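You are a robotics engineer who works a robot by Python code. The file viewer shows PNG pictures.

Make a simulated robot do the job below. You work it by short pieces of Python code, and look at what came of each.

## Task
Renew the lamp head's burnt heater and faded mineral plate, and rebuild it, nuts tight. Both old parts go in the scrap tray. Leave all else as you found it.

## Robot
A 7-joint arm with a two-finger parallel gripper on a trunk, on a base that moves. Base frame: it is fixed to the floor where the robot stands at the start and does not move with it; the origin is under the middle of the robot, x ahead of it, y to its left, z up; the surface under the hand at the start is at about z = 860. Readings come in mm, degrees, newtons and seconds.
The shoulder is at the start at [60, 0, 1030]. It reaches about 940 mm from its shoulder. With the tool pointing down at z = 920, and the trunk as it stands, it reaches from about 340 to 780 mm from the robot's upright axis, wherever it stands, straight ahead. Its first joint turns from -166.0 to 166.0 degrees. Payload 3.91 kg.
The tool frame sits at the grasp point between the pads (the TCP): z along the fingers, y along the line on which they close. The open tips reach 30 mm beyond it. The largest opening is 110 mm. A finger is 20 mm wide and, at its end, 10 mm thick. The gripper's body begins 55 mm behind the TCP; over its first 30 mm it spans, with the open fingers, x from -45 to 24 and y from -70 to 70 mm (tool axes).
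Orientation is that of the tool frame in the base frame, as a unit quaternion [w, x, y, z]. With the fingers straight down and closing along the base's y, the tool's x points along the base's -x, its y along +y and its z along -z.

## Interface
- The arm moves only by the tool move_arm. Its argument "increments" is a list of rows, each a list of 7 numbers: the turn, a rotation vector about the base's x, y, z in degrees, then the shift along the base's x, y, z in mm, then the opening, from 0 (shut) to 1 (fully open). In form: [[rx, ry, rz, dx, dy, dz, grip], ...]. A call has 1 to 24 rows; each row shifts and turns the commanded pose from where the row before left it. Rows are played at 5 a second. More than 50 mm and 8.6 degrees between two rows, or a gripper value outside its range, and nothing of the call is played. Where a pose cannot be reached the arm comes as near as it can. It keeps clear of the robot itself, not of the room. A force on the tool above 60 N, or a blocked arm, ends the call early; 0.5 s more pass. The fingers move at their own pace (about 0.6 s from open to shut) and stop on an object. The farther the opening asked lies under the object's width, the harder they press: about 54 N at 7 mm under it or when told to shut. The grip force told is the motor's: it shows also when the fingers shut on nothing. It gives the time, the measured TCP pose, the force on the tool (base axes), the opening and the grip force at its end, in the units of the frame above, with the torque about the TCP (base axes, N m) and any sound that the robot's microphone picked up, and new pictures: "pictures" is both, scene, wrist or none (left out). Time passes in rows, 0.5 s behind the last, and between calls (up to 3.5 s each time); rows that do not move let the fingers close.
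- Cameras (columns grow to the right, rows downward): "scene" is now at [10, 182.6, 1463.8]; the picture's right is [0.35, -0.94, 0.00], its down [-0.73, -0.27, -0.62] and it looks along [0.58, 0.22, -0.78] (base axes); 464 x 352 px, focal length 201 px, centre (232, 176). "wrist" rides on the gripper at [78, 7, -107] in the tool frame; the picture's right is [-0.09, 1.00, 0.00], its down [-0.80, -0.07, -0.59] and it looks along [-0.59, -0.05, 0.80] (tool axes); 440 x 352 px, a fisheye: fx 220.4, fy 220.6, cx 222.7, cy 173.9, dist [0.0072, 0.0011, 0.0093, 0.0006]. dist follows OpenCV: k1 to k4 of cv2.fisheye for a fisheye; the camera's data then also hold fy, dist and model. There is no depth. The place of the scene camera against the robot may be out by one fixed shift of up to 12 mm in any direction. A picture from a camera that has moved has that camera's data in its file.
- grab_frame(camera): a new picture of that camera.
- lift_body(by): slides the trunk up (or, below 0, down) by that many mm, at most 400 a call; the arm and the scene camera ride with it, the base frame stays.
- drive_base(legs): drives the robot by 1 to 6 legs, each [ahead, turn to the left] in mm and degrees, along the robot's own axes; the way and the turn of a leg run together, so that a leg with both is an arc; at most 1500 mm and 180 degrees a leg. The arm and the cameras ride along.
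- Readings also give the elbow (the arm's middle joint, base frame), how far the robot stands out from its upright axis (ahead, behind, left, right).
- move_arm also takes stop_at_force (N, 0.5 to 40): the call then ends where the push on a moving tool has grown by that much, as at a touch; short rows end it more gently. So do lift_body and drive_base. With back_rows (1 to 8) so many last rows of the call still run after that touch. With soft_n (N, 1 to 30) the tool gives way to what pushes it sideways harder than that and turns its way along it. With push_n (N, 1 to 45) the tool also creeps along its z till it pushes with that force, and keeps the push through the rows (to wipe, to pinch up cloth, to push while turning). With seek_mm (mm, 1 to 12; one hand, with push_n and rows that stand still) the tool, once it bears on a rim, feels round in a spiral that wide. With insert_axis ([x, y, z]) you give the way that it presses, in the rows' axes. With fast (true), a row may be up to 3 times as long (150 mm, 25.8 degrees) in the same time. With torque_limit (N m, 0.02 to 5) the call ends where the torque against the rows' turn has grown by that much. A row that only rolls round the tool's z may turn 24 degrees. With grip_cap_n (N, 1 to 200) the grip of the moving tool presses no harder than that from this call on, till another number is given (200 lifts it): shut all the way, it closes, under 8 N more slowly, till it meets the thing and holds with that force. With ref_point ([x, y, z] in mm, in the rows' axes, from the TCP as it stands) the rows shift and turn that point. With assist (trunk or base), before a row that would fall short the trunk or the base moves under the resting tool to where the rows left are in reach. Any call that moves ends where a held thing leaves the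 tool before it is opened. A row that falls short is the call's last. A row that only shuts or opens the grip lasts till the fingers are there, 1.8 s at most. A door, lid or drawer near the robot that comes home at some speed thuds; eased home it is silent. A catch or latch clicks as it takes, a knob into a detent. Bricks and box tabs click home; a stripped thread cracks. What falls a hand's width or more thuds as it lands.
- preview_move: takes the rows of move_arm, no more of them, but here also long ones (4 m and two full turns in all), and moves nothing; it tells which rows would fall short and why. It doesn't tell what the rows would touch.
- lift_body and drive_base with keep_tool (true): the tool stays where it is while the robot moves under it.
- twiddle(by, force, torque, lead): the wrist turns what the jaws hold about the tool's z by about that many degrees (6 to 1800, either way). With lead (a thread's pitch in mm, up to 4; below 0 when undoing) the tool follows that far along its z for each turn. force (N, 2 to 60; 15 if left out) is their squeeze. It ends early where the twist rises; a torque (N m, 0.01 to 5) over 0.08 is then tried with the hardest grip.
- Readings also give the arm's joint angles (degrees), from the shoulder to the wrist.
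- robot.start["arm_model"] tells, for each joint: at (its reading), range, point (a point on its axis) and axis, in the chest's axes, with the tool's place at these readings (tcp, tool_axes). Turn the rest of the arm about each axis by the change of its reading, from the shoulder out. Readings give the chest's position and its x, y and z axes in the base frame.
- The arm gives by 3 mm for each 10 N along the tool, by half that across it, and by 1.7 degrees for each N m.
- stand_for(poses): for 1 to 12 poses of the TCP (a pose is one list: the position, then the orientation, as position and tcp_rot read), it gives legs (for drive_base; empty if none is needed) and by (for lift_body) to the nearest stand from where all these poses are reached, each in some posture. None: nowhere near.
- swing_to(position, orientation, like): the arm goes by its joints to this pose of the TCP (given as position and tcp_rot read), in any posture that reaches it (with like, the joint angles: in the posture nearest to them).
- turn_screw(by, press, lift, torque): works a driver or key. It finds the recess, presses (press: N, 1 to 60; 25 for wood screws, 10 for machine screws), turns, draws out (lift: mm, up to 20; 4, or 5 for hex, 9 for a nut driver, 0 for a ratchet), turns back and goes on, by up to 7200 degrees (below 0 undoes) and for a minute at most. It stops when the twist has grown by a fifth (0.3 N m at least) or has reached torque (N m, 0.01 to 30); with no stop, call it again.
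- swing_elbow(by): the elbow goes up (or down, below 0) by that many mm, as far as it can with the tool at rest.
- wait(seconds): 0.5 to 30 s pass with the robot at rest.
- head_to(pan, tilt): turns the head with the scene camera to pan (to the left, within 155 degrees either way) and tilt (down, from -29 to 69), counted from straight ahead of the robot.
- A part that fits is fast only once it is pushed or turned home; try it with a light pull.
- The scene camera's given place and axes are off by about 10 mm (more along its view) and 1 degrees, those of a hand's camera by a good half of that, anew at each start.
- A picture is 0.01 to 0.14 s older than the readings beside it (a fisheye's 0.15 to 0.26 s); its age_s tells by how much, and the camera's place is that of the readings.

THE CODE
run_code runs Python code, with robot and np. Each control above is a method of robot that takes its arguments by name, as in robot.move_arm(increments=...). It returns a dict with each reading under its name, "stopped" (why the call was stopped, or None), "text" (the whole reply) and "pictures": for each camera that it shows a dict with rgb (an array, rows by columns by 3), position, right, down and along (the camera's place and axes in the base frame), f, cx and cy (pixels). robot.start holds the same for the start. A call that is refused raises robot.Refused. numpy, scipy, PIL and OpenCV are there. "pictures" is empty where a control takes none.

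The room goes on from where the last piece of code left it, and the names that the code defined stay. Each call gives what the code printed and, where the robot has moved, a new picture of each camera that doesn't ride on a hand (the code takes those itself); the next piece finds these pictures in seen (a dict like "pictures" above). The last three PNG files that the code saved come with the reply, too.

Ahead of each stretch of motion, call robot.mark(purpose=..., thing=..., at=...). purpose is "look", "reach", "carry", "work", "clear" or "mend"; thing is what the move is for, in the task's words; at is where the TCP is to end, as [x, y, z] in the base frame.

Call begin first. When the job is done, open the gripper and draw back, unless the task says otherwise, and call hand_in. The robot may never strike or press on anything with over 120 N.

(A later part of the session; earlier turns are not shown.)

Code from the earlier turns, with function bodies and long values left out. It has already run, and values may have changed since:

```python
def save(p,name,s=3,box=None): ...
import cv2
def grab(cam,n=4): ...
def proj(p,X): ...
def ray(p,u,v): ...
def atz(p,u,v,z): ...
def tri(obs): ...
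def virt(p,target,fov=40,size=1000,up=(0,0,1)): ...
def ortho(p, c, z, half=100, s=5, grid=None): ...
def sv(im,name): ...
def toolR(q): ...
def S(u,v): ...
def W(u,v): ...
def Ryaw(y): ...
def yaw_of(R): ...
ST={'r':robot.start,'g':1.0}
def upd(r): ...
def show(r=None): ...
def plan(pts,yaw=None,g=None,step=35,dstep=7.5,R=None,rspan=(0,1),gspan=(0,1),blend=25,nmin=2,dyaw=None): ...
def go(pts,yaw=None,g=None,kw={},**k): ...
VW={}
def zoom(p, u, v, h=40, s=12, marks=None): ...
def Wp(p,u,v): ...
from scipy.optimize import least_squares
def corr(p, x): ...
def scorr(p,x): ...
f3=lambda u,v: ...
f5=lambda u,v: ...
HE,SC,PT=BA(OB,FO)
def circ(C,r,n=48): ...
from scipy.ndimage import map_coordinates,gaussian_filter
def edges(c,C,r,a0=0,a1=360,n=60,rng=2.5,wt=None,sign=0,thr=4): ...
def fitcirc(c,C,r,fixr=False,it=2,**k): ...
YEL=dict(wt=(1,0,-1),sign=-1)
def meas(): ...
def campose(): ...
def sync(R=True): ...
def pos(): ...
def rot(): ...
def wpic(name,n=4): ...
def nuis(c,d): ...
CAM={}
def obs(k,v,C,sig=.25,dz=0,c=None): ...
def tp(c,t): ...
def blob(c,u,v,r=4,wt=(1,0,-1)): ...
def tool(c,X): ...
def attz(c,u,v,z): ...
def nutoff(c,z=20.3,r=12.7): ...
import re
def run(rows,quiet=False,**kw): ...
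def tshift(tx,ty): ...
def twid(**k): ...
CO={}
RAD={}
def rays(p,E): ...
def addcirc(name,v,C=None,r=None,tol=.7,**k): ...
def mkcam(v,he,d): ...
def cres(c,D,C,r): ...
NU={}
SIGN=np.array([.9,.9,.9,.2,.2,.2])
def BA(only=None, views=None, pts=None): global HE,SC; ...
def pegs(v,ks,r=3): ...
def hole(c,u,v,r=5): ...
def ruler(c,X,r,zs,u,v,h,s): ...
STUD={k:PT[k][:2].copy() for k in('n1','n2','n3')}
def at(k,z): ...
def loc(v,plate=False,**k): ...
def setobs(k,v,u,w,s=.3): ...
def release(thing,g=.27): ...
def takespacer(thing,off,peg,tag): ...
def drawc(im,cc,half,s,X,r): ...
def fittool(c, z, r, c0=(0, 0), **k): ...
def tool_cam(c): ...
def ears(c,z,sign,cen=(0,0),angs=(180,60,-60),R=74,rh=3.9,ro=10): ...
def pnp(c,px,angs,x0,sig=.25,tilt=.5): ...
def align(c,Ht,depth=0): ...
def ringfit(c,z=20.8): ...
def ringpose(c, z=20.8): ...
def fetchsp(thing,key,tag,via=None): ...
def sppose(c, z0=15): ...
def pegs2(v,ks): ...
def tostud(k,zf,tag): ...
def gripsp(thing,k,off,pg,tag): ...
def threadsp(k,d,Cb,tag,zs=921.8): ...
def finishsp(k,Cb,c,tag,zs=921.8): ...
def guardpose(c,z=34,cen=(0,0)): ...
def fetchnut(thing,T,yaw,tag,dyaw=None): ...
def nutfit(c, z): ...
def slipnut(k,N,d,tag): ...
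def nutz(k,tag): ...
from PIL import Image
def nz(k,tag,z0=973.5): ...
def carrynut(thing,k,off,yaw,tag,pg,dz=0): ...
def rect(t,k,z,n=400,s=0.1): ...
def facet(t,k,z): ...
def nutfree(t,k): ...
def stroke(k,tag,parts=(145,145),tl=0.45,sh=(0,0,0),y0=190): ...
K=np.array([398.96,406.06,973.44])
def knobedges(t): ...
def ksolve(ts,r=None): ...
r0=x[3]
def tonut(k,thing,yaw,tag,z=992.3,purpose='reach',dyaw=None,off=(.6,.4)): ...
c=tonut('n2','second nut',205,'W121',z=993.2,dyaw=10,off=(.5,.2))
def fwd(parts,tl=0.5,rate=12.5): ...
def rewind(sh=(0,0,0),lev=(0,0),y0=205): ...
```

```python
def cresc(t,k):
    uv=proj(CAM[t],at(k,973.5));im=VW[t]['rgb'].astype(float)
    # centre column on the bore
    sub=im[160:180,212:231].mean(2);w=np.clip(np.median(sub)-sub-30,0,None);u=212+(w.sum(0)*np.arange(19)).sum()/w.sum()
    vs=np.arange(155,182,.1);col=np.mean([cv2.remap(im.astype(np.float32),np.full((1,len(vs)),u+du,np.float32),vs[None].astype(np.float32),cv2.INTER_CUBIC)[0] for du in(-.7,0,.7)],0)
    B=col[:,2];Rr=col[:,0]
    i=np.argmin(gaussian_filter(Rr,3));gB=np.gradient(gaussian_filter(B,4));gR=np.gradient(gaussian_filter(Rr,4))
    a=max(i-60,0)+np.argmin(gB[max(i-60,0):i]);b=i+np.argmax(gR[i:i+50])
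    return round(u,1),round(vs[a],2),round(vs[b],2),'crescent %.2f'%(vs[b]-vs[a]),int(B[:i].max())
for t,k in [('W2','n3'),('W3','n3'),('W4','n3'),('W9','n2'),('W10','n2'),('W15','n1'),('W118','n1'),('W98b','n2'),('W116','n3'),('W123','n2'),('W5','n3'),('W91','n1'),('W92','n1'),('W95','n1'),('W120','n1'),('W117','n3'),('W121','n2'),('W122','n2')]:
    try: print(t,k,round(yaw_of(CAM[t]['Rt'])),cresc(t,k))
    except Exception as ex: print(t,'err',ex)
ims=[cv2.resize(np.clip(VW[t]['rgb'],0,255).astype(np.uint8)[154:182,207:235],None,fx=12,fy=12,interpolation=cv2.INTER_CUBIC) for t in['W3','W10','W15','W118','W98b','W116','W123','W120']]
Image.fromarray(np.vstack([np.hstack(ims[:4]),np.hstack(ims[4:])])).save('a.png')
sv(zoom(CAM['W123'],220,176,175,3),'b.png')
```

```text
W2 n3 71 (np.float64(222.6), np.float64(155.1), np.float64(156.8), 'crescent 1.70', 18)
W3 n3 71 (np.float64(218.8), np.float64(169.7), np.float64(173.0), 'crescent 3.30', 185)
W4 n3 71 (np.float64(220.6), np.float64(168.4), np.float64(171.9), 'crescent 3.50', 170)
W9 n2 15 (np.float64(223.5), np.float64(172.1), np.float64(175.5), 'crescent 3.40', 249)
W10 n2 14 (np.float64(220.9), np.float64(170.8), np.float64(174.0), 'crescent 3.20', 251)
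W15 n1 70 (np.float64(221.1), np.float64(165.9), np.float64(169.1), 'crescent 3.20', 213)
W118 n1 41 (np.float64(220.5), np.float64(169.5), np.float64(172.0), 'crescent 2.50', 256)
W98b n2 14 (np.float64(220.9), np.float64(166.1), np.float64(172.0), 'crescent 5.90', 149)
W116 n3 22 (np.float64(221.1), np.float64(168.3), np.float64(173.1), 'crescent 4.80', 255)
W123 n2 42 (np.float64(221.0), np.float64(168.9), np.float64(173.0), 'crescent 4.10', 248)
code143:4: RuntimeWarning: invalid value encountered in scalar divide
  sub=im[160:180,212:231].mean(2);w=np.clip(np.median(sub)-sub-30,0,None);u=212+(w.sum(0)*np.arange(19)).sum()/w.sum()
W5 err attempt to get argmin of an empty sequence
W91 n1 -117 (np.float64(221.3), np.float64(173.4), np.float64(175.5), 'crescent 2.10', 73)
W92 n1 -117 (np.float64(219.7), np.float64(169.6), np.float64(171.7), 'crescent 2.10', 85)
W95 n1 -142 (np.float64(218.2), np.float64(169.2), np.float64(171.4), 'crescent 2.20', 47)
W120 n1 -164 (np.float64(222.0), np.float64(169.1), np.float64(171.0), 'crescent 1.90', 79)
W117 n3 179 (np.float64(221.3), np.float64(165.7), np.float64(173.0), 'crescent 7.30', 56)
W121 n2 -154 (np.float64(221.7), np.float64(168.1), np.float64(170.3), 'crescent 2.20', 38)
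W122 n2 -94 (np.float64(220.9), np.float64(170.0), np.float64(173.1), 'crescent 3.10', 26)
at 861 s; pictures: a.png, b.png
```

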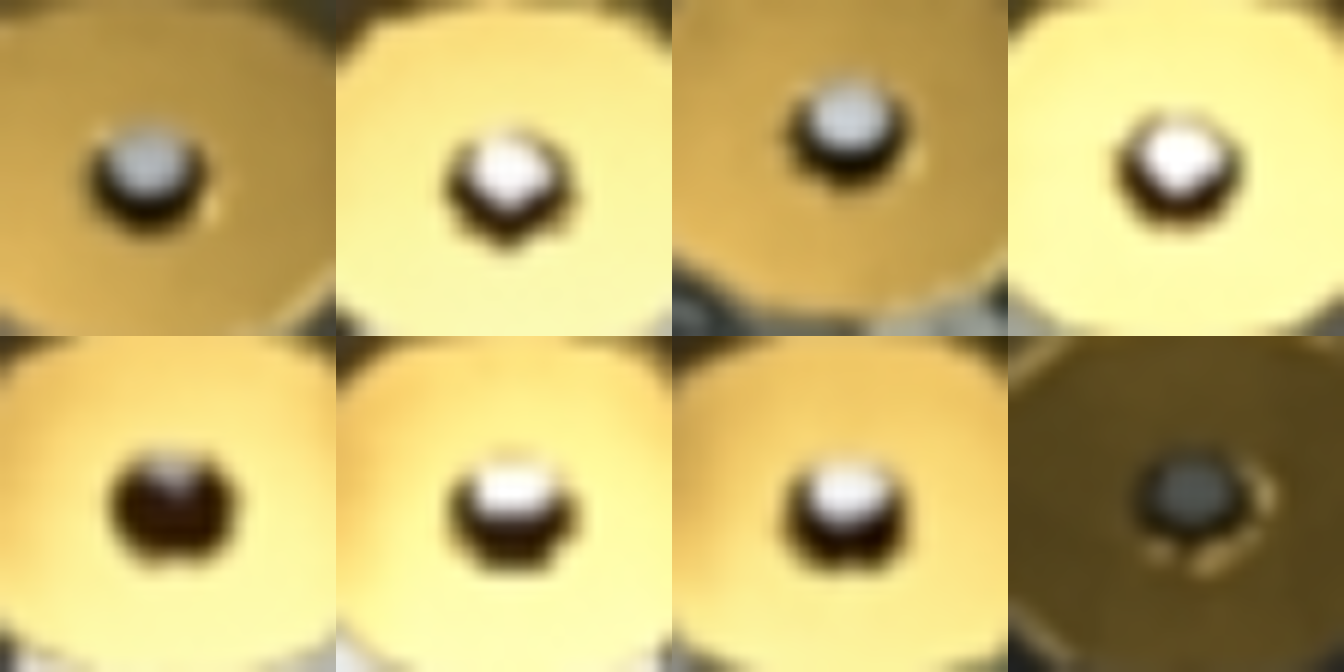

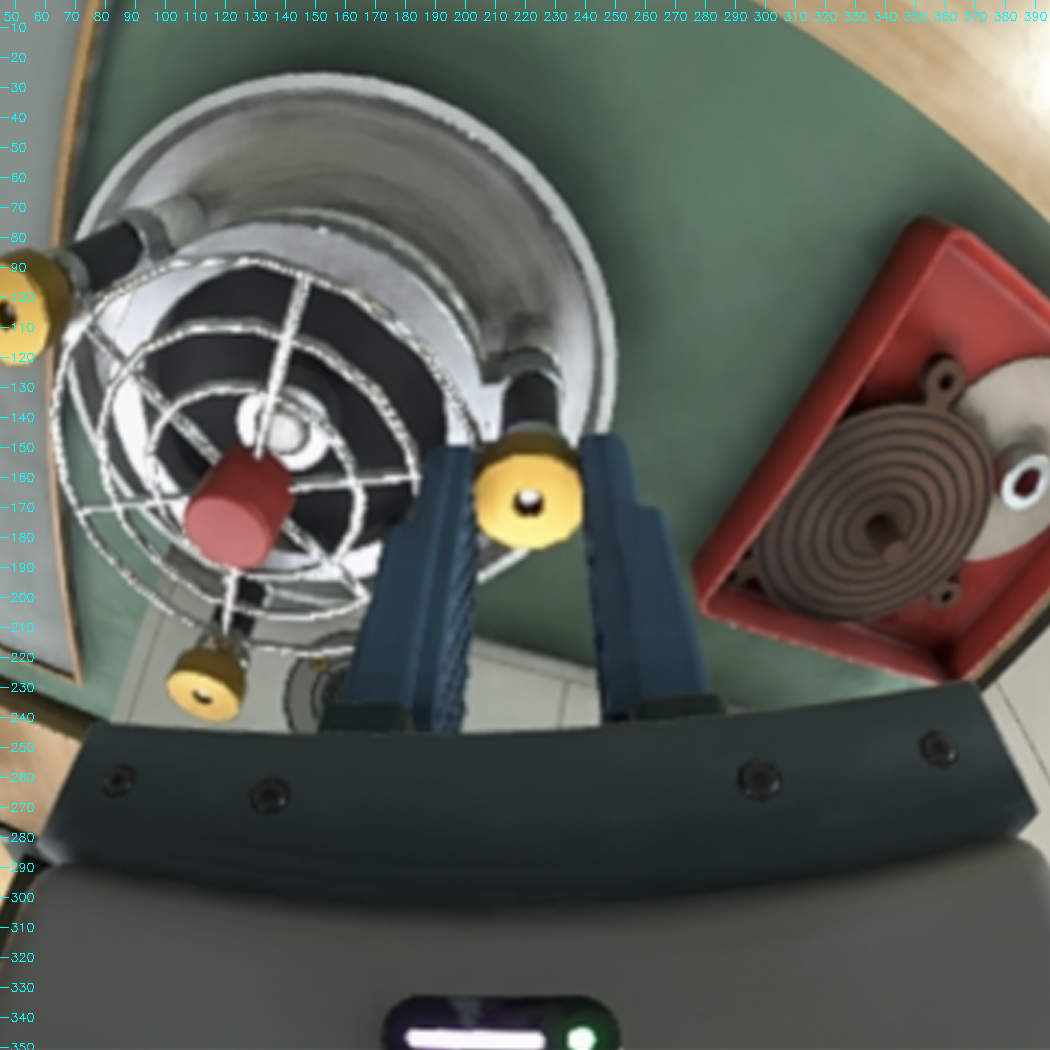

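```python
def freecam(t,k):
    c0=CAM[t];C,rr,E,e=fitcirc(c0,at(k,974),12.85,it=4,rng=3.5,**YEL);E=E[np.abs(E[:,0]-221)<14];Dn=rays(c0,E)
    def res(x):
        c=mkcam(t,HE,x[:6]);s=np.array(SIGN,float).copy();s[5]=5
        return np.concatenate([cres(c,CO['rim'][t],PT['rim'],RAD['rim']),cres(c,Dn,at(k,x[6]),x[7]),x[:6]/s,[(x[7]-12.85)/.3,(x[6]-974)/1.5]])
    s=least_squares(res,np.r_[NU[t],974,12.85],loss='soft_l1');return mkcam(t,HE,s.x[:6])
def rect2(c,z,n=700,s=0.3,C=(398.5,406)):
    xs=(np.arange(n)-n/2)*s;X,Y=np.meshgrid(xs,xs);Pw=np.stack([C[0]+X.ravel(),C[1]-Y.ravel(),np.full(n*n,z)],1)
    uv=proj(c,Pw).reshape(n,n,2).astype(np.float32)
    return cv2.remap(np.clip(c['rgb'],0,255).astype(np.uint8),uv[...,0],uv[...,1],cv2.INTER_CUBIC)
def pair(a,b,z=922):
    ga,gb=[cv2.cvtColor(rect2(c,z),cv2.COLOR_RGB2GRAY) for c in(a,b)];return np.dstack([ga,gb,gb])
c123=freecam('W123','n2');c105=freecam('W105','n2')
P1=pair(CAM['W10'],CAM['W98b']);P2=pair(c105,c123);P3=pair(CAM['W89b'],CAM['W120']);P4=pair(freecam('W101','n2'),freecam('W121','n2'))
Image.fromarray(np.hstack([P1,P2])).save('a.png');Image.fromarray(np.hstack([P3,P4])).save('b.png')
```

```text
at 861 s; pictures: a.png, b.png
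```

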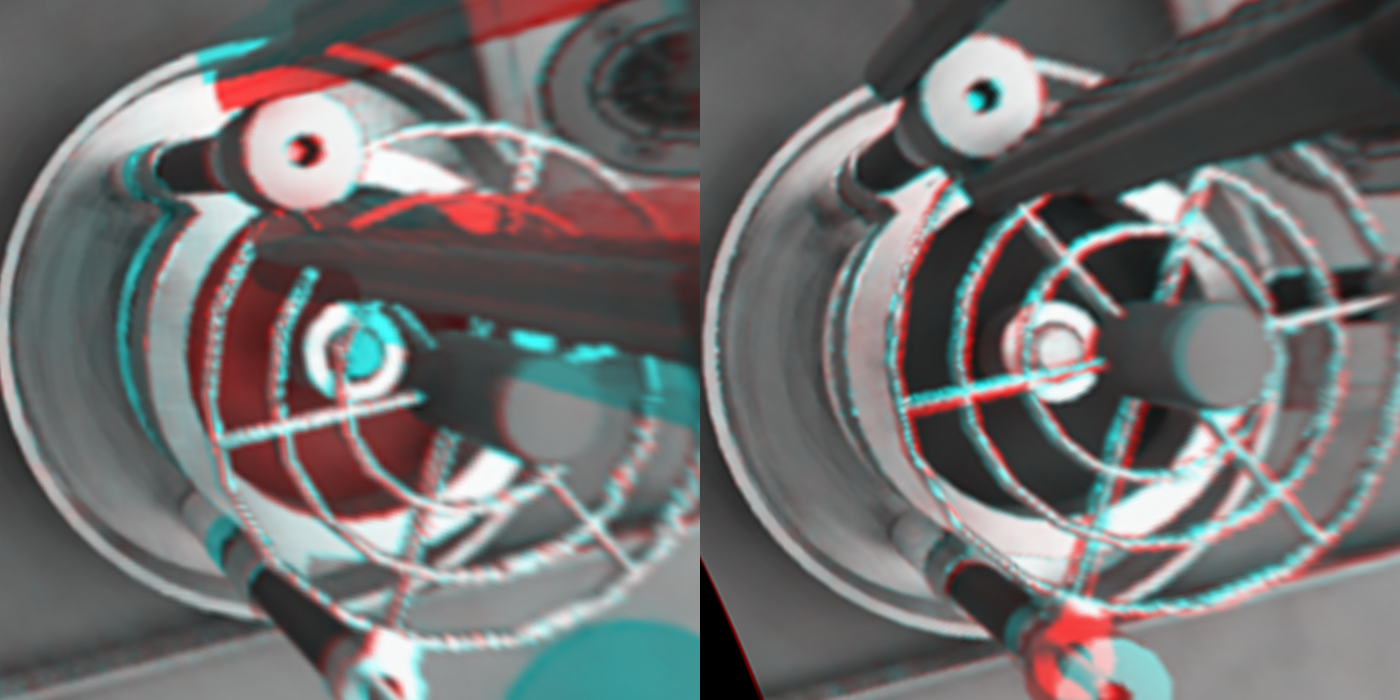

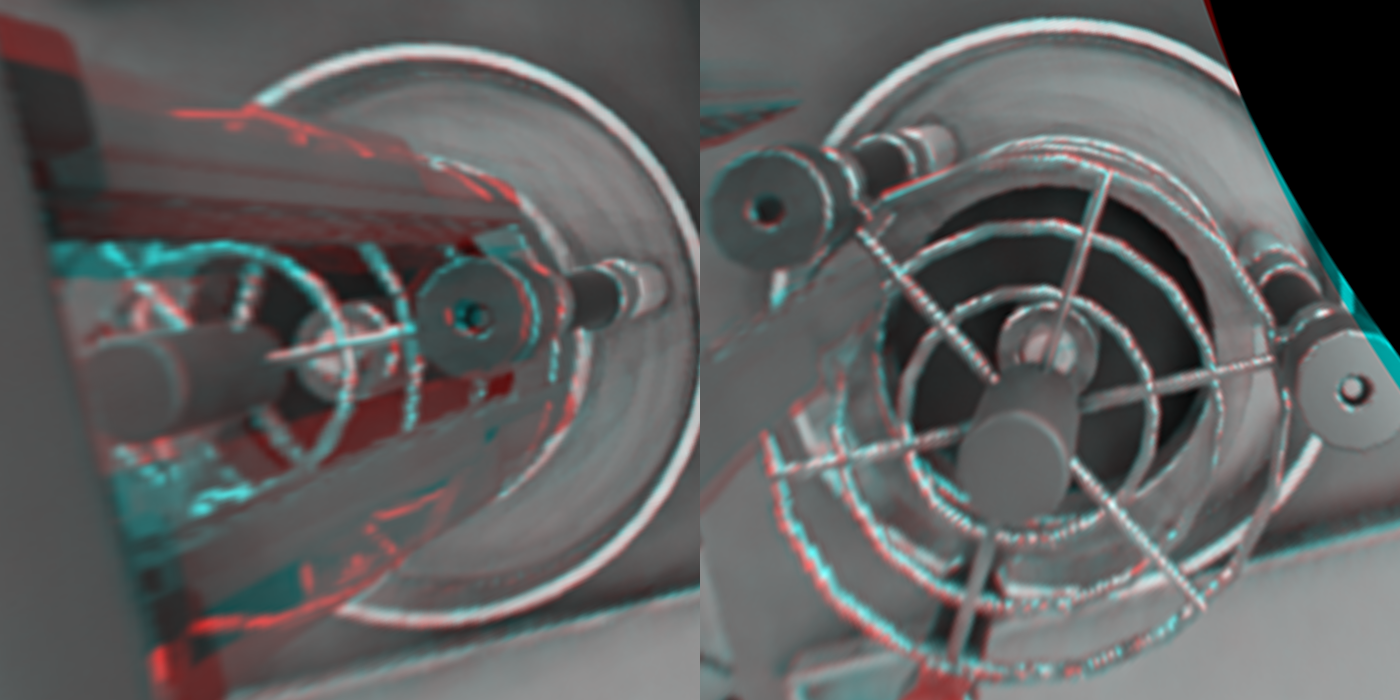

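```python
robot.mark(purpose='work',thing='second nut',at=[349,461,993])
for a in (45,45,45):
    n=6
    r=run([[0,0,-a/n,0,0,-a/n/360,0.0]]*n)
    if re.search('sound|heard|click|crack',r['text']): print(r['text']);break
    if r['stopped']: break
wpic('W124',6);loc('W124');nutfree('W124','n2');print(facet('W123','n2',973.5),facet('W124','n2',973.5));sv(zoom(CAM['W124'],220,160,45,10),'a.png')
```

```text
t 862.2 p [350.6, 460.9, 994.3] yaw -1.6 zt [-0.008  0.002 -1.   ] F [-0.5, 2.0, 0.1] T [-0.01, 0.03, -0.01] w 22.7 gf 53.8 j [-72.6, 31.0, -21.2, 89.9, 12.9, 61.5, 49.5] stop None
   cmd [349.4 460.2 993.9]
t 864.2 p [350.7, 460.7, 994.3] yaw -46.7 zt [ 0.002  0.004 -1.   ] F [-0.2, -0.6, 1.8] T [-0.03, 0.03, -0.06] w 22.7 gf 54.3 j [-80.4, 32.9, -32.6, 90.1, 19.4, 62.5, 89.8] stop None
   cmd [349.4 460.2 993.8]
t 865.8 p [348.1, 460.2, 994.9] yaw -91.6 zt [-0.001  0.004 -1.   ] F [-0.5, -1.2, 1.2] T [0.0, 0.07, -0.03] w 23.0 gf 54.5 j [-86.2, 35.3, -41.7, 90.2, 25.5, 64.2, 130.0] stop None
   cmd [349.4 460.2 993.6]
rim 95 0.17
W124 [351.  461.7 993.6] [0.5 0.4 0.4] read [347.5 460.7 994.2] cmd [349.4 460.2 993.6] [-0.0009  0.0042 -1.    ] yaw -91.56
{}
W124 n2 top 973.25 +-0.90 r 13.07 hand [348.7 459.7 993.5] yaw -89.0 (-91.6) w 23.0
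(np.float64(12.51), np.float64(0.053), np.float64(15.7), np.int64(148)) (np.float64(12.98), np.float64(0.024), np.float64(1.9), np.int64(134))
at 866 s; pictures: scene, a.png
```

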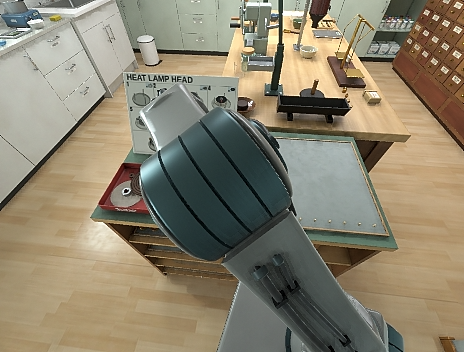

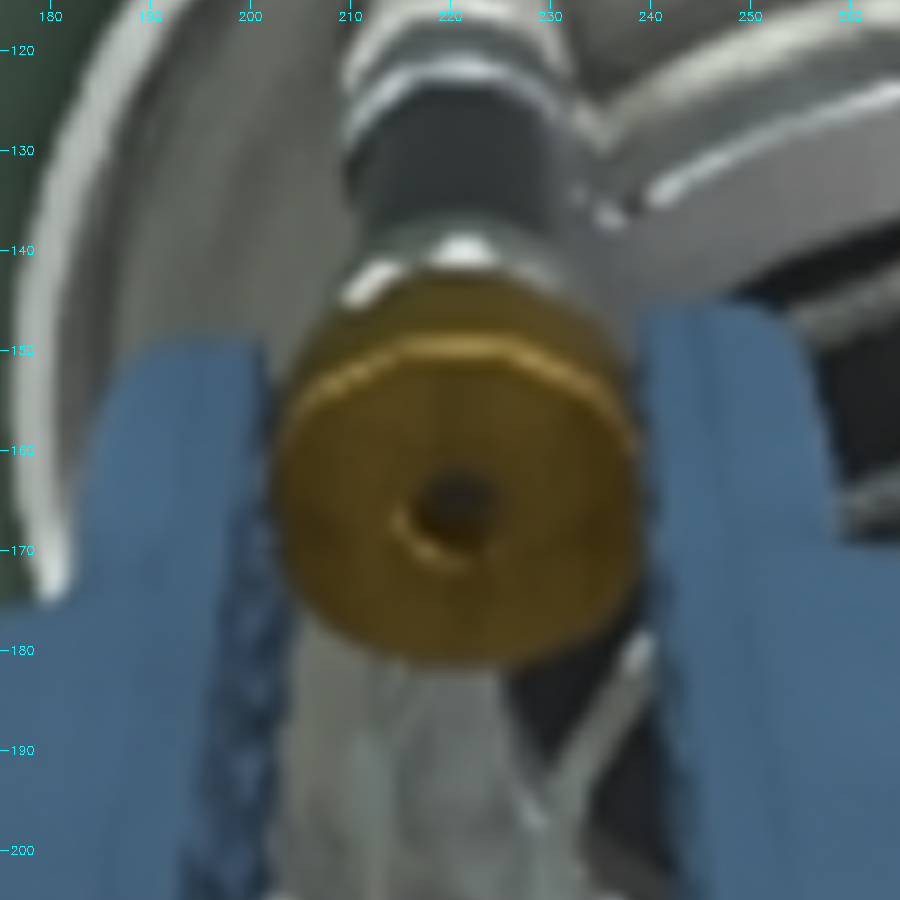

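```python
release('second nut',0.32)
wpic('W125',6);c=loc('W125');nutfree('W125','n2');print(facet('W125','n2',973.5))
assert np.hypot(*(c['P'][:2]-STUD['n2']))<2.5
ST['cp']=c['P']+[0.6,0.3,-0.7];ST['cR']=c['Rt'].copy()
c=tonut('n3','last nut',195,'W126',z=991.8,dyaw=195-yaw_of(rot()),off=(.6,.5))
print(tool(c,at('n3',974.8)))
sv(zoom(c,220,176,175,3),'b.png')
```

```text
rim 90 0.19
W125 [348.4 460.5 993. ] [0.4 0.4 0.5] read [347.6 461.4 993.7] cmd [349.4 460.2 993.6] [ 0.0031  0.0042 -1.    ] yaw -91.44
{}
W125 n2 top 973.15 +-0.91 r 13.10 hand [348.5 460.5 993.1] yaw -91.6 (-91.4) w 35.1
(np.float64(12.94), np.float64(0.1), np.float64(10.2), np.int64(162))
t 877.2 p [377.2, 334.9, 1006.2] yaw -164.9 zt [-0.003  0.004 -1.   ] F [0.3, 0.1, 1.7] T [0.0, -0.03, 0.01] w 35.1 gf 0.1 j [-38.9, 17.8, 9.2, 106.6, -3.1, 55.8, -145.6] stop None
   cmd [ 376.6  336.4 1005.8]
t 878.2 p [377.1, 335.1, 993.4] yaw -164.9 zt [-0.003  0.004 -1.   ] F [-0.7, -0.2, 0.2] T [0.02, -0.02, 0.0] w 35.1 gf 0.1 j [-38.9, 18.8, 9.2, 107.6, -3.4, 53.8, -145.4] stop None
   cmd [376.6 336.4 991.8]
rim 68 0.27
W126 [376.6 335.5 994.8] [0.5 0.5 0.4] read [376.5 336.5 993.5] cmd [376.6 336.4 991.8] [-0.002  0.003 -1.   ] yaw -165.03
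{}
W126 n3 top 975.25 +-0.87 r 12.93 hand [376.  335.9 994.9] yaw -165.6 (-165.0) w 35.1
[-0.48493857 -0.48057989 19.99561597]
at 878 s; pictures: scene, a.png, b.png
```

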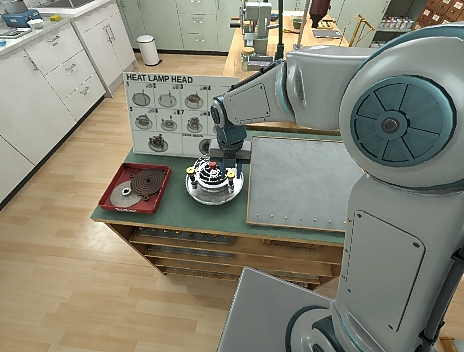

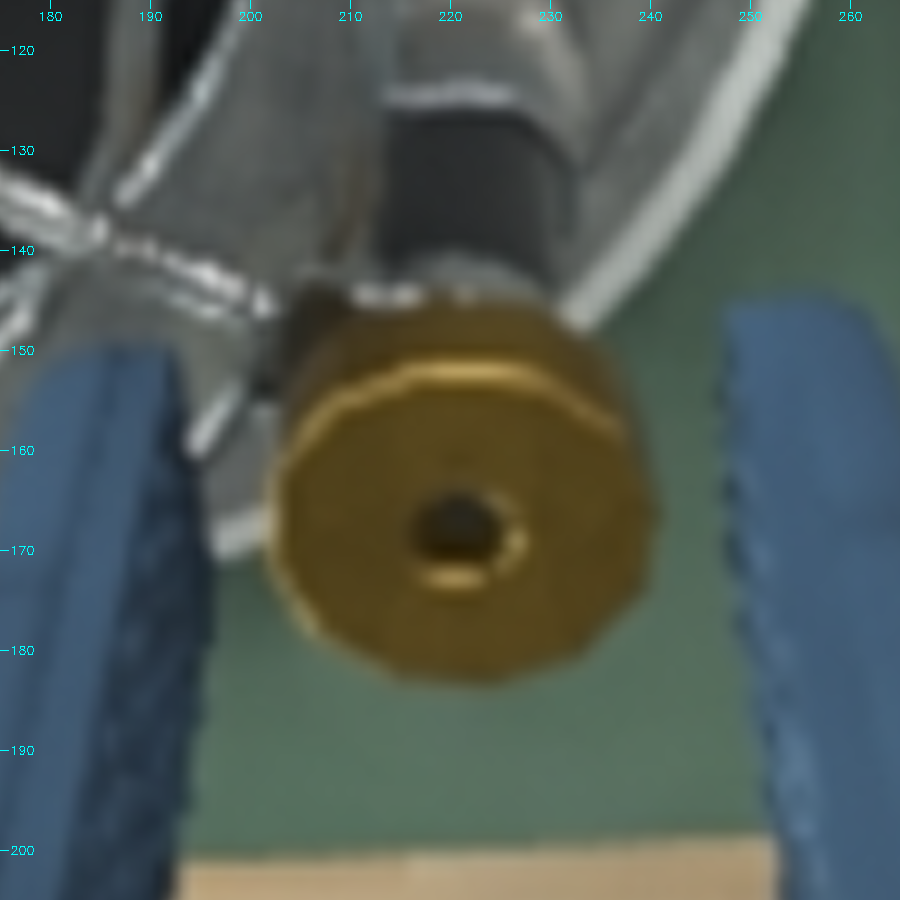

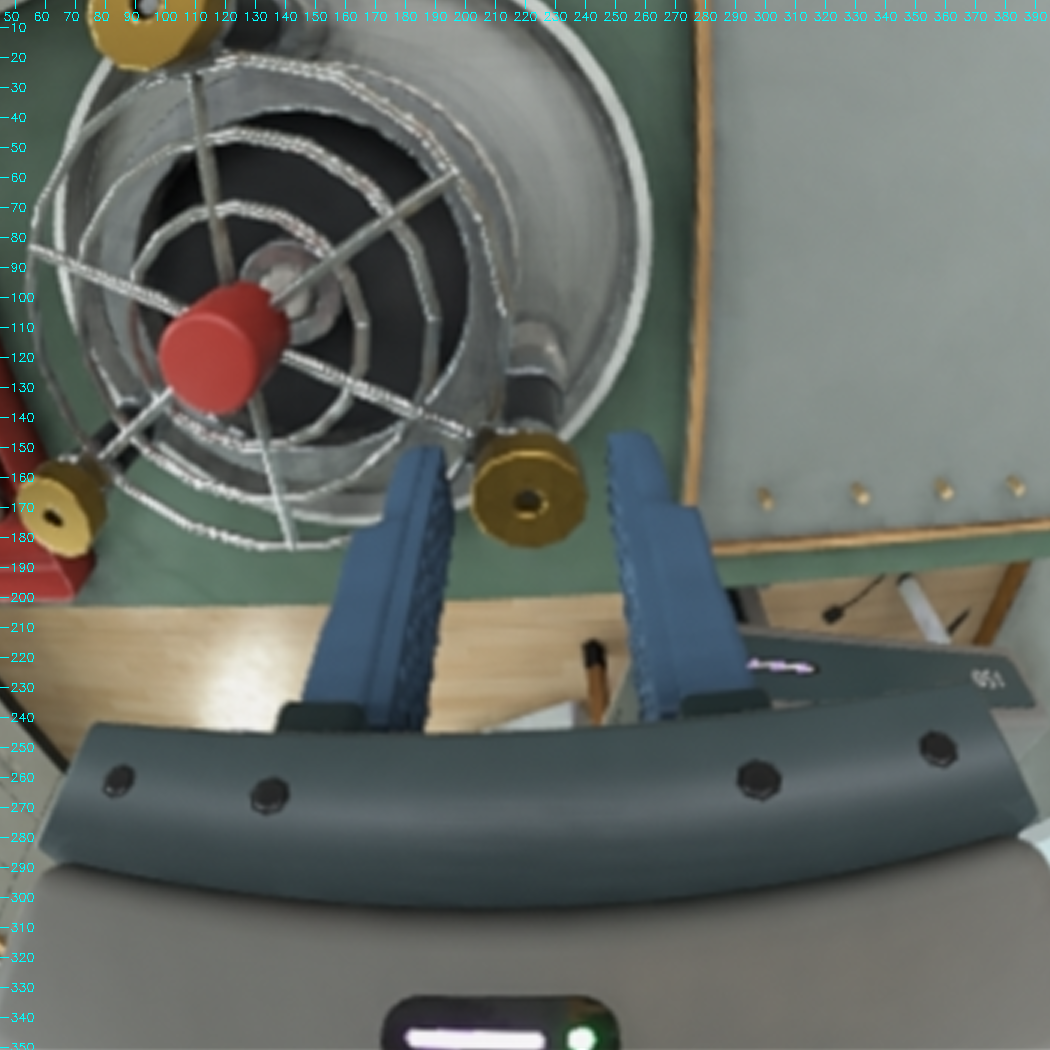

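```python
robot.mark(purpose='work',thing='last nut',at=[376,336,992])
r=run([[-.1,-.1,0,*(tshift(-.2,-.3)+[0,0,-1.3]),0.26],[0,0,0,0,0,0,0.0]],grip_cap_n=200)
for a in (120,60,60,55):
    n=int(np.ceil(a/12))
    r=run([[0,0,-a/n,0,0,-a/n/360,0.0]]*n)
    if re.search('sound|heard|click|crack',r['text']): print(r['text']);break
    if r['stopped']: break
wpic('W127',6);loc('W127');nutfree('W127','n3');sv(zoom(CAM['W127'],220,160,45,10),'a.png')
```

```text
t 878.6 p [377.5, 335.8, 993.2] yaw -164.9 zt [-0.     0.002 -1.   ] F [-0.5, -1.1, 3.6] T [0.04, 0.01, -0.02] w 23.4 gf 53.5 j [-38.9, 18.9, 9.2, 107.6, -3.5, 53.7, -145.4] stop None
   cmd [376.3 336.7 990.5]
t 881.0 p [375.8, 335.2, 992.2] yaw 75.5 zt [-0.    -0.003 -1.   ] F [0.0, -1.6, 3.2] T [-0.06, -0.05, 0.13] w 23.3 gf 54.1 j [-56.1, 19.0, -11.4, 107.6, 4.4, 54.1, -32.8] stop None
   cmd [376.3 336.7 990.2]
t 882.4 p [376.2, 335.3, 991.9] yaw 16.2 zt [-0.004 -0.003 -1.   ] F [0.7, -0.4, 0.2] T [0.0, -0.03, 0.6] w 22.3 gf 54.3 j [-65.5, 20.1, -23.1, 107.6, 9.5, 54.5, 22.0] stop None
   cmd [376.3 336.7 990. ]
t 883.8 p [377.3, 334.8, 991.3] yaw -43.7 zt [-0.001 -0.002 -1.   ] F [0.7, -1.6, 0.8] T [0.03, -0.12, 0.69] w 22.3 gf 54.2 j [-75.8, 22.1, -35.9, 107.6, 15.5, 55.4, 76.5] stop None
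   cmd [376.3 336.7 989.8]
t 885.1 p [377.1, 335.1, 991.4] yaw -99.3 zt [ 0.003  0.003 -1.   ] F [1.0, -0.6, 0.7] T [-0.04, 0.08, 0.49] w 23.3 gf 53.7 j [-85.3, 25.3, -48.6, 107.9, 22.5, 56.7, 126.0] stop None
   cmd [376.3 336.7 989.7]
rim 55 0.52
W127 [374.5 337.5 997.4] [0.6 1.3 0.6] read [375.6 335.9 991.5] cmd [376.3 336.7 989.7] [ 0.0024  0.0074 -1.    ] yaw -99.32
{}
W127 n3 top 978.32 +-0.77 r 12.97 hand [376.  336.5 997.2] yaw -97.7 (-99.3) w 23.3
at 885 s; pictures: scene, a.png
```

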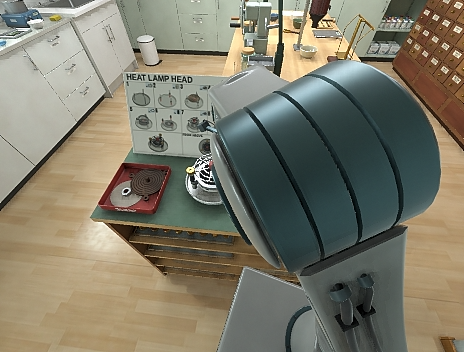

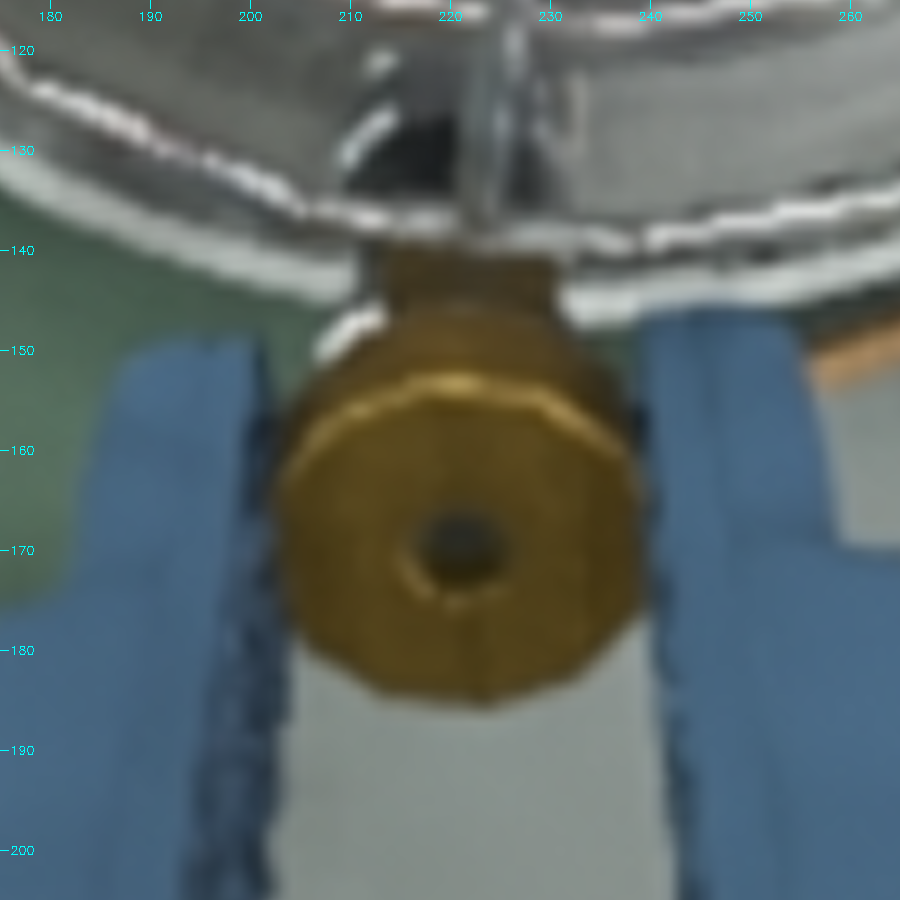

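```python
release('last nut',0.32)
wpic('W128',6);c=loc('W128');nutfree('W128','n3');print(facet('W128','n3',973.5))
sv(zoom(c,220,176,175,3),'b.png')
for t in ['W125','W126','W128']:
    c=CAM[t];D=rays(c,knobedges(t));s=least_squares(lambda x:cres(c,D,[x[0],x[1],K[2]],r0),K[:2],loss='soft_l1');dv=(K-c['position']);print(t,(s.x-K[:2]).round(2),'per mm up',(dv[:2]/-dv[2]).round(2),len(D))
ksolve(['W125','W126','W128'],r0)
```

```text
rim 81 0.13
W128 [375.6 336.4 991.7] [0.5 0.6 0.4] read [375.4 336.7 992.7] cmd [376.3 336.7 989.7] [ 0.0033  0.0004 -1.    ] yaw -99.97
{}
W128 n3 top 973.81 +-0.45 r 12.94 hand [375.9 336.2 991.6] yaw -99.8 (-100.0) w 35.5
(np.float64(12.85), np.float64(0.124), np.float64(26.3), np.int64(171))
W125 [-1.42  0.38] per mm up [ 0.35 -1.15] 10
W126 [-0.47  0.64] per mm up [-0.49  0.48] 25
W128 [-0.63  1.36] per mm up [ 0.02 -0.07] 25
['W125', 'W126', 'W128'] [398.28 407.17 972.95  11.  ] [0.07 0.07 0.1  5.  ] [10, 25, 25] 16.9
at 886 s; pictures: scene, b.png
```

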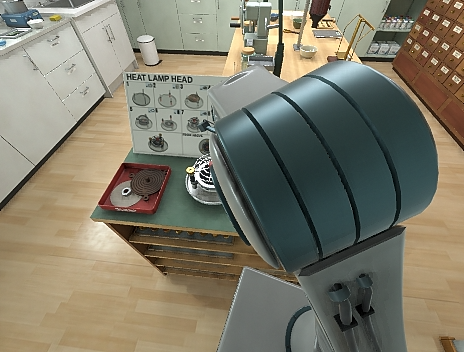

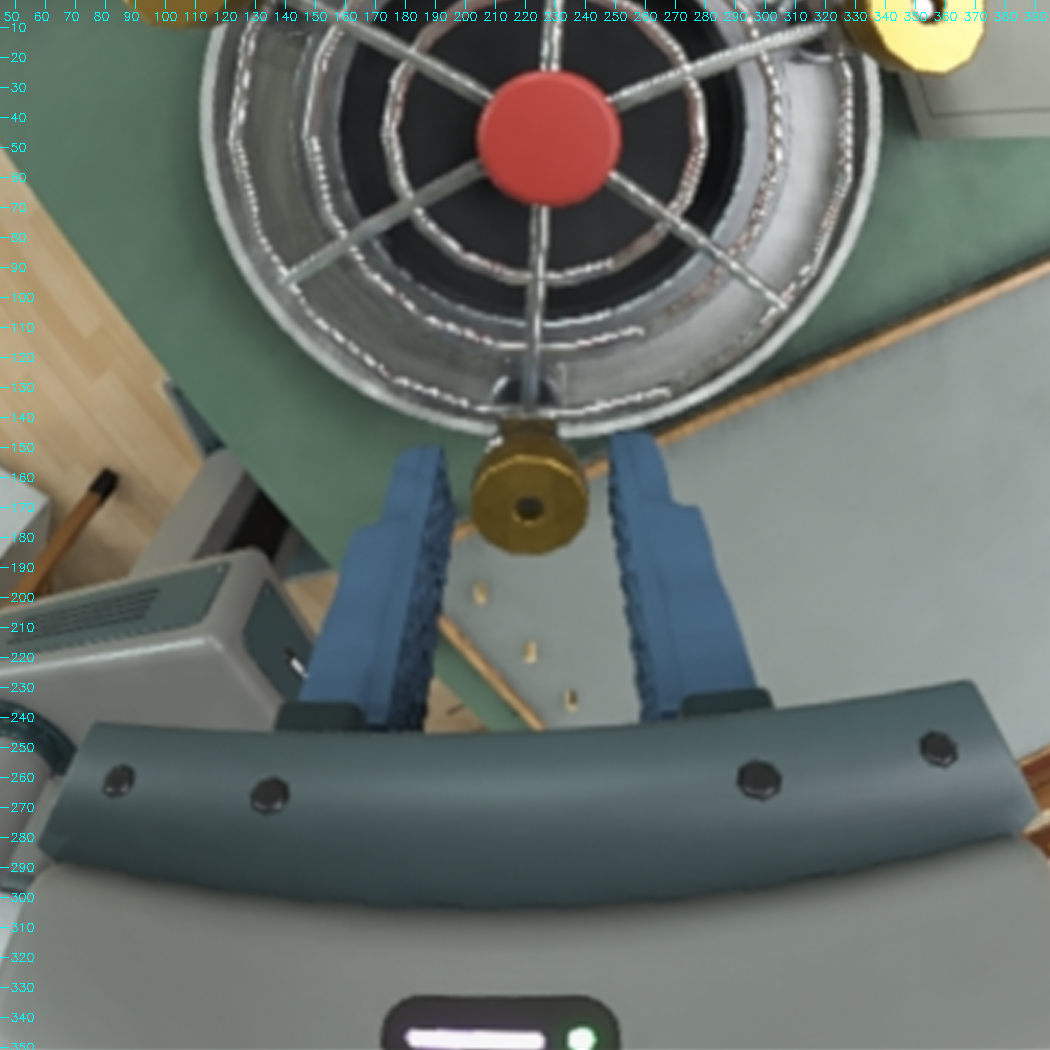

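```python
c=CAM['W128'];ST['cp']=c['P']+[0.6,0.3,-1.2];ST['cR']=c['Rt'].copy()
T=CAM['W2']['P']+[.6,.5,-1.0];robot.mark(purpose='clear',thing='last nut',at=T.round().tolist())
y=yaw_of(CAM['W2']['Rt']);back=(y-yaw_of(rot()))%360
rows=plan([pos()+[0,0,18],T],yaw_of(rot())+32,0.40,dstep=8.4,nmin=4,blend=5,gspan=(.5,1))
m=int(np.ceil((back-32)/23.5));rows+=[[0,0,(back-32)/m,0,0,0,.40]]*m+[[0,0,0,0,0,0,.40]]*2
r=run(rows)
wpic('W129',8);c=loc('W129');nutfree('W129','n3');nutfree('W2','n3')
P1=pair(CAM['W2'],freecam('W129','n3'),z=958)
Image.fromarray(P1).resize((1100,1100),Image.LANCZOS).save('a.png')
Image.fromarray(np.hstack([np.array(zoom(CAM[t],221,145,45,8)) for t in('W2','W129')])).save('b.png')
```

```text
t 888.5 p [378.3, 333.0, 1014.4] yaw 71.3 zt [ 0.003  0.002 -1.   ] F [0.8, -0.1, 0.0] T [-0.02, 0.02, -0.04] w 43.8 gf 0.1 j [-57.9, 17.3, -14.0, 106.4, 5.0, 56.7, -29.3] stop None
   cmd [ 377.4  334.1 1013.4]
   {'mean force': [-0.03, 0.12, 0.55]}
rim 93 0.19
W129 [ 378.5  333.1 1014.1] [0.5 0.4 0.5] read [ 379.   333.2 1013.9] cmd [ 377.4  334.1 1013.4] [ 0.0013  0.002  -1.    ] yaw 71.14
{}
W129 n3 top 973.82 +-0.71 r 12.70 hand [ 377.6  333.3 1014.1] yaw 70.5 (71.1) w 43.8
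W2 n3 top 971.92 +-0.81 r 12.72 hand [ 376.5  333.4 1013.9] yaw 71.0 (70.9) w 44.3
at 889 s; pictures: scene, a.png, b.png
```

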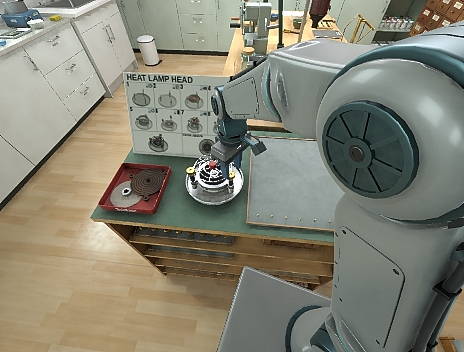

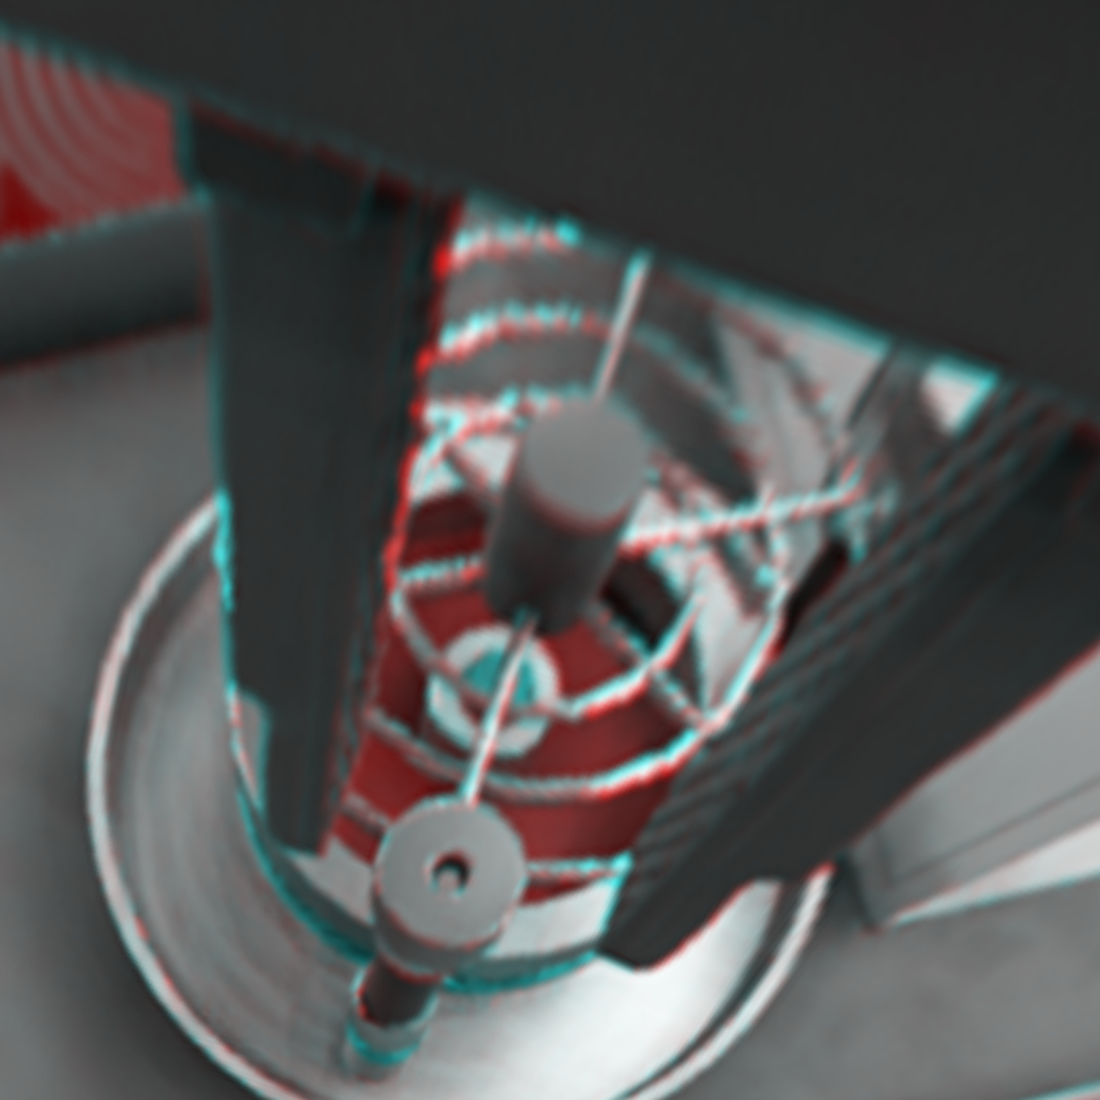

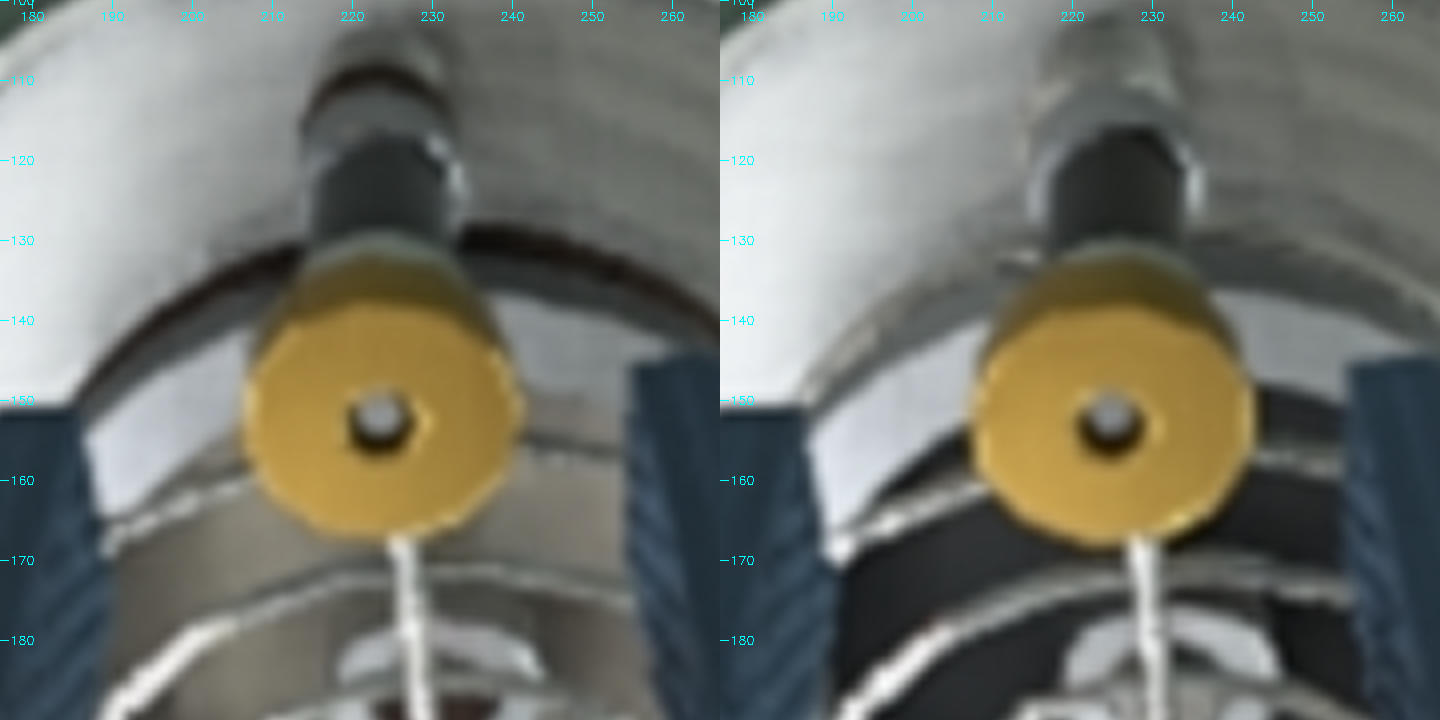

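```python
T=np.array([375.7,336.5,990.2]);robot.mark(purpose='mend',thing='last nut',at=T.round().tolist())
r=go([T+[0,0,12],T],52,0.31,step=7,blend=4,rspan=(0,.6),gspan=(0,.5),kw=dict(stop_at_force=5))
wpic('W130',6);c=loc('W130');nutfree('W130','n3');o=tool(c,at('n3',973.8));print(o)
sv(zoom(c,220,160,45,10),'a.png')
assert np.hypot(*o[:2])<1.6 and not r['stopped']
r=run([[0,0,0,*tshift(o[0]*.7,o[1]*.7),0.26],[0,0,0,0,0,0,0.0]],grip_cap_n=200)
r=run([[0,0,6,0,0,6/360,0.0]]*8)
r=run([[0,0,12,0,0,12/360,0.0]]*7)
```

```text
t 889.9 p [375.6, 336.1, 992.1] yaw 52.0 zt [ 0.003 -0.001 -1.   ] F [0.4, 0.3, 0.3] T [-0.01, -0.02, -0.01] w 33.9 gf 0.0 j [-62.8, 19.5, -19.4, 107.9, 7.8, 53.8, -12.1] stop None
   cmd [375.7 336.5 990.2]
rim 90 0.17
W130 [375.5 336.  992.7] [0.4 0.3 0.5] read [376.1 336.  992.1] cmd [375.7 336.5 990.2] [ 0.0019  0.0012 -1.    ] yaw 52.01
{}
W130 n3 top 973.57 +-0.71 r 12.54 hand [375.1 336.1 992.6] yaw 51.7 (52.0) w 33.9
[-0.21496885 -0.36738783 18.87788622]
t 890.9 p [376.5, 336.0, 991.8] yaw 52.0 zt [ 0.003 -0.001 -1.   ] F [0.0, -1.0, 1.2] T [0.02, -0.06, -0.07] w 22.1 gf 53.9 j [-62.7, 19.5, -19.4, 107.9, 7.8, 53.8, -12.2] stop None
   cmd [376.  336.5 990.2]
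t 892.9 p [376.4, 335.9, 991.8] yaw 100.0 zt [ 0.002  0.006 -1.   ] F [-0.6, -0.5, 1.2] T [0.02, 0.03, -0.14] w 22.2 gf 54.7 j [-54.0, 18.7, -9.0, 108.1, 3.7, 53.3, -56.7] stop None
   cmd [376.  336.5 990.3]
t 894.6 p [376.5, 335.9, 992.0] yaw -176.0 zt [-0.004 -0.    -1.   ] F [-0.3, 0.2, -0.2] T [0.0, 0.01, -0.04] w 22.1 gf 53.9 j [-41.5, 18.8, 6.1, 107.9, -2.1, 53.5, -135.6] stop None
   cmd [376.  336.5 990.6]
at 895 s; pictures: scene, a.png
```

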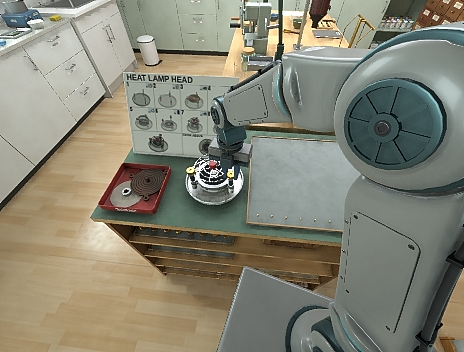

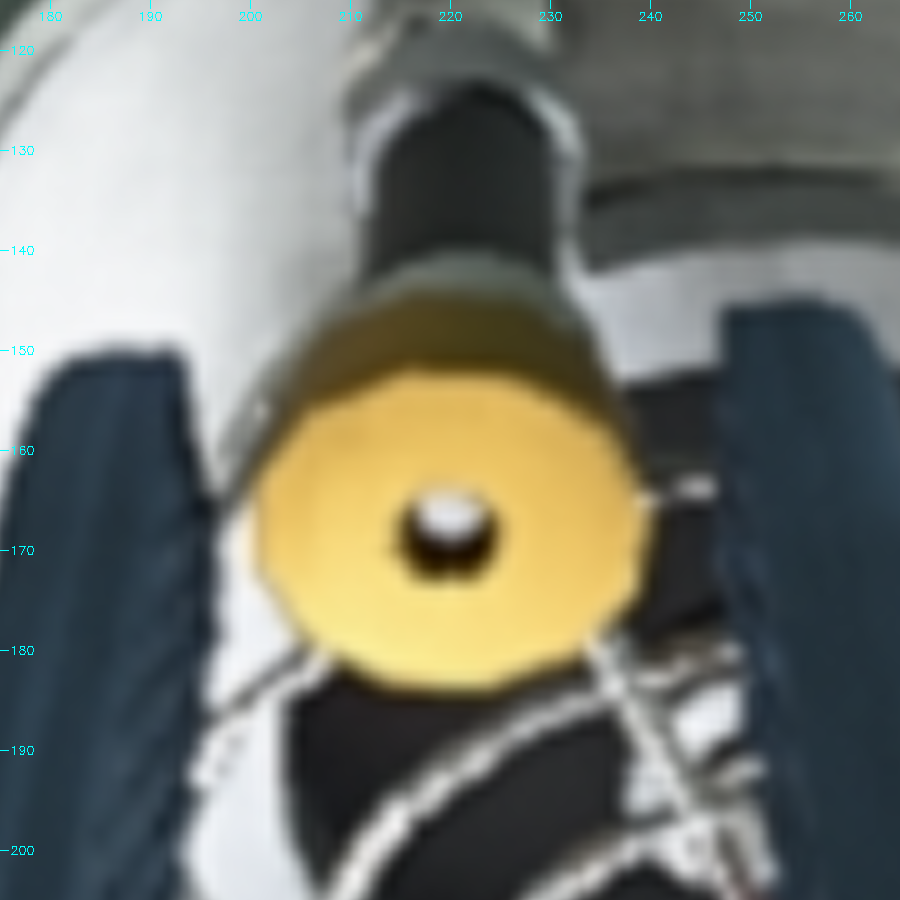

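```python
release('last nut',0.32)
c=tonut('n2','second nut',73,'W131',z=990.3,purpose='mend',off=(.3,.2))
o=tool(c,at('n2',973.5));print(o,cresc('W131','n2'),cresc('W130','n3'))
assert np.hypot(*o[:2])<1.8 and not ST['r']['stopped']
r=run([[0,0,0,*tshift(o[0]*.7,o[1]*.7),0.26],[0,0,0,0,0,0,0.0]],grip_cap_n=200)
r=run([[0,0,6,0,0,6/360,0.0]]*8)
r=run([[0,0,12,0,0,12/360,0.0]]*6)
```

```text
t 899.5 p [350.2, 460.3, 1005.3] yaw 72.8 zt [ 0.002 -0.003 -1.   ] F [0.6, 0.3, 0.3] T [0.0, 0.0, 0.01] w 35.1 gf 0.0 j [-66.7, 29.5, -12.4, 88.8, 6.6, 62.4, -20.1] stop None
   cmd [ 349.1  461.1 1004.3]
t 900.4 p [350.2, 461.1, 990.2] yaw 73.0 zt [ 0.004 -0.002 -1.   ] F [-0.1, 0.6, 0.4] T [0.02, 0.01, 0.0] w 35.1 gf 0.0 j [-66.5, 30.3, -12.1, 89.8, 6.7, 60.6, -20.2] stop None
   cmd [349.1 461.1 990.3]
rim 71 0.18
W131 [350.2 461.4 992.4] [0.4 0.5 0.4] read [350.5 460.9 990.5] cmd [349.1 461.1 990.3] [ 0.0032 -0.0037 -1.    ] yaw 72.87
{}
W131 n2 top 974.65 +-0.92 r 12.60 hand [350.3 461.4 992.5] yaw 72.7 (72.9) w 35.1
[ 0.83175917  1.20715298 18.92817038] (np.float64(222.8), np.float64(168.3), np.float64(172.2), 'crescent 3.90', 116) (np.float64(219.7), np.float64(168.7), np.float64(173.0), 'crescent 4.30', 230)
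t 901.1 p [348.4, 462.4, 991.0] yaw 73.0 zt [ 0.004  0.001 -1.   ] F [2.0, 2.5, -0.5] T [0.01, 0.0, 0.12] w 22.8 gf 53.4 j [-66.5, 30.1, -12.0, 90.2, 6.7, 60.2, -20.5] stop None
   cmd [348.1 460.8 990.3]
t 903.1 p [348.8, 459.4, 990.5] yaw 120.8 zt [ 0.005  0.004 -1.   ] F [2.6, 0.0, 1.5] T [-0.03, 0.0, -0.23] w 22.4 gf 53.9 j [-59.6, 29.5, -2.5, 90.5, 1.3, 59.7, -63.9] stop None
   cmd [348.1 460.8 990.4]
t 904.7 p [350.0, 461.4, 991.3] yaw -167.3 zt [ 0.002  0.004 -1.   ] F [5.1, 1.9, 0.8] T [-0.01, -0.01, -0.19] w 22.3 gf 54.2 j [-47.0, 30.3, 15.2, 90.3, -8.7, 60.2, -128.2] stop None
   cmd [348.1 460.8 990.6]
at 905 s; pictures: scene, a.png
```

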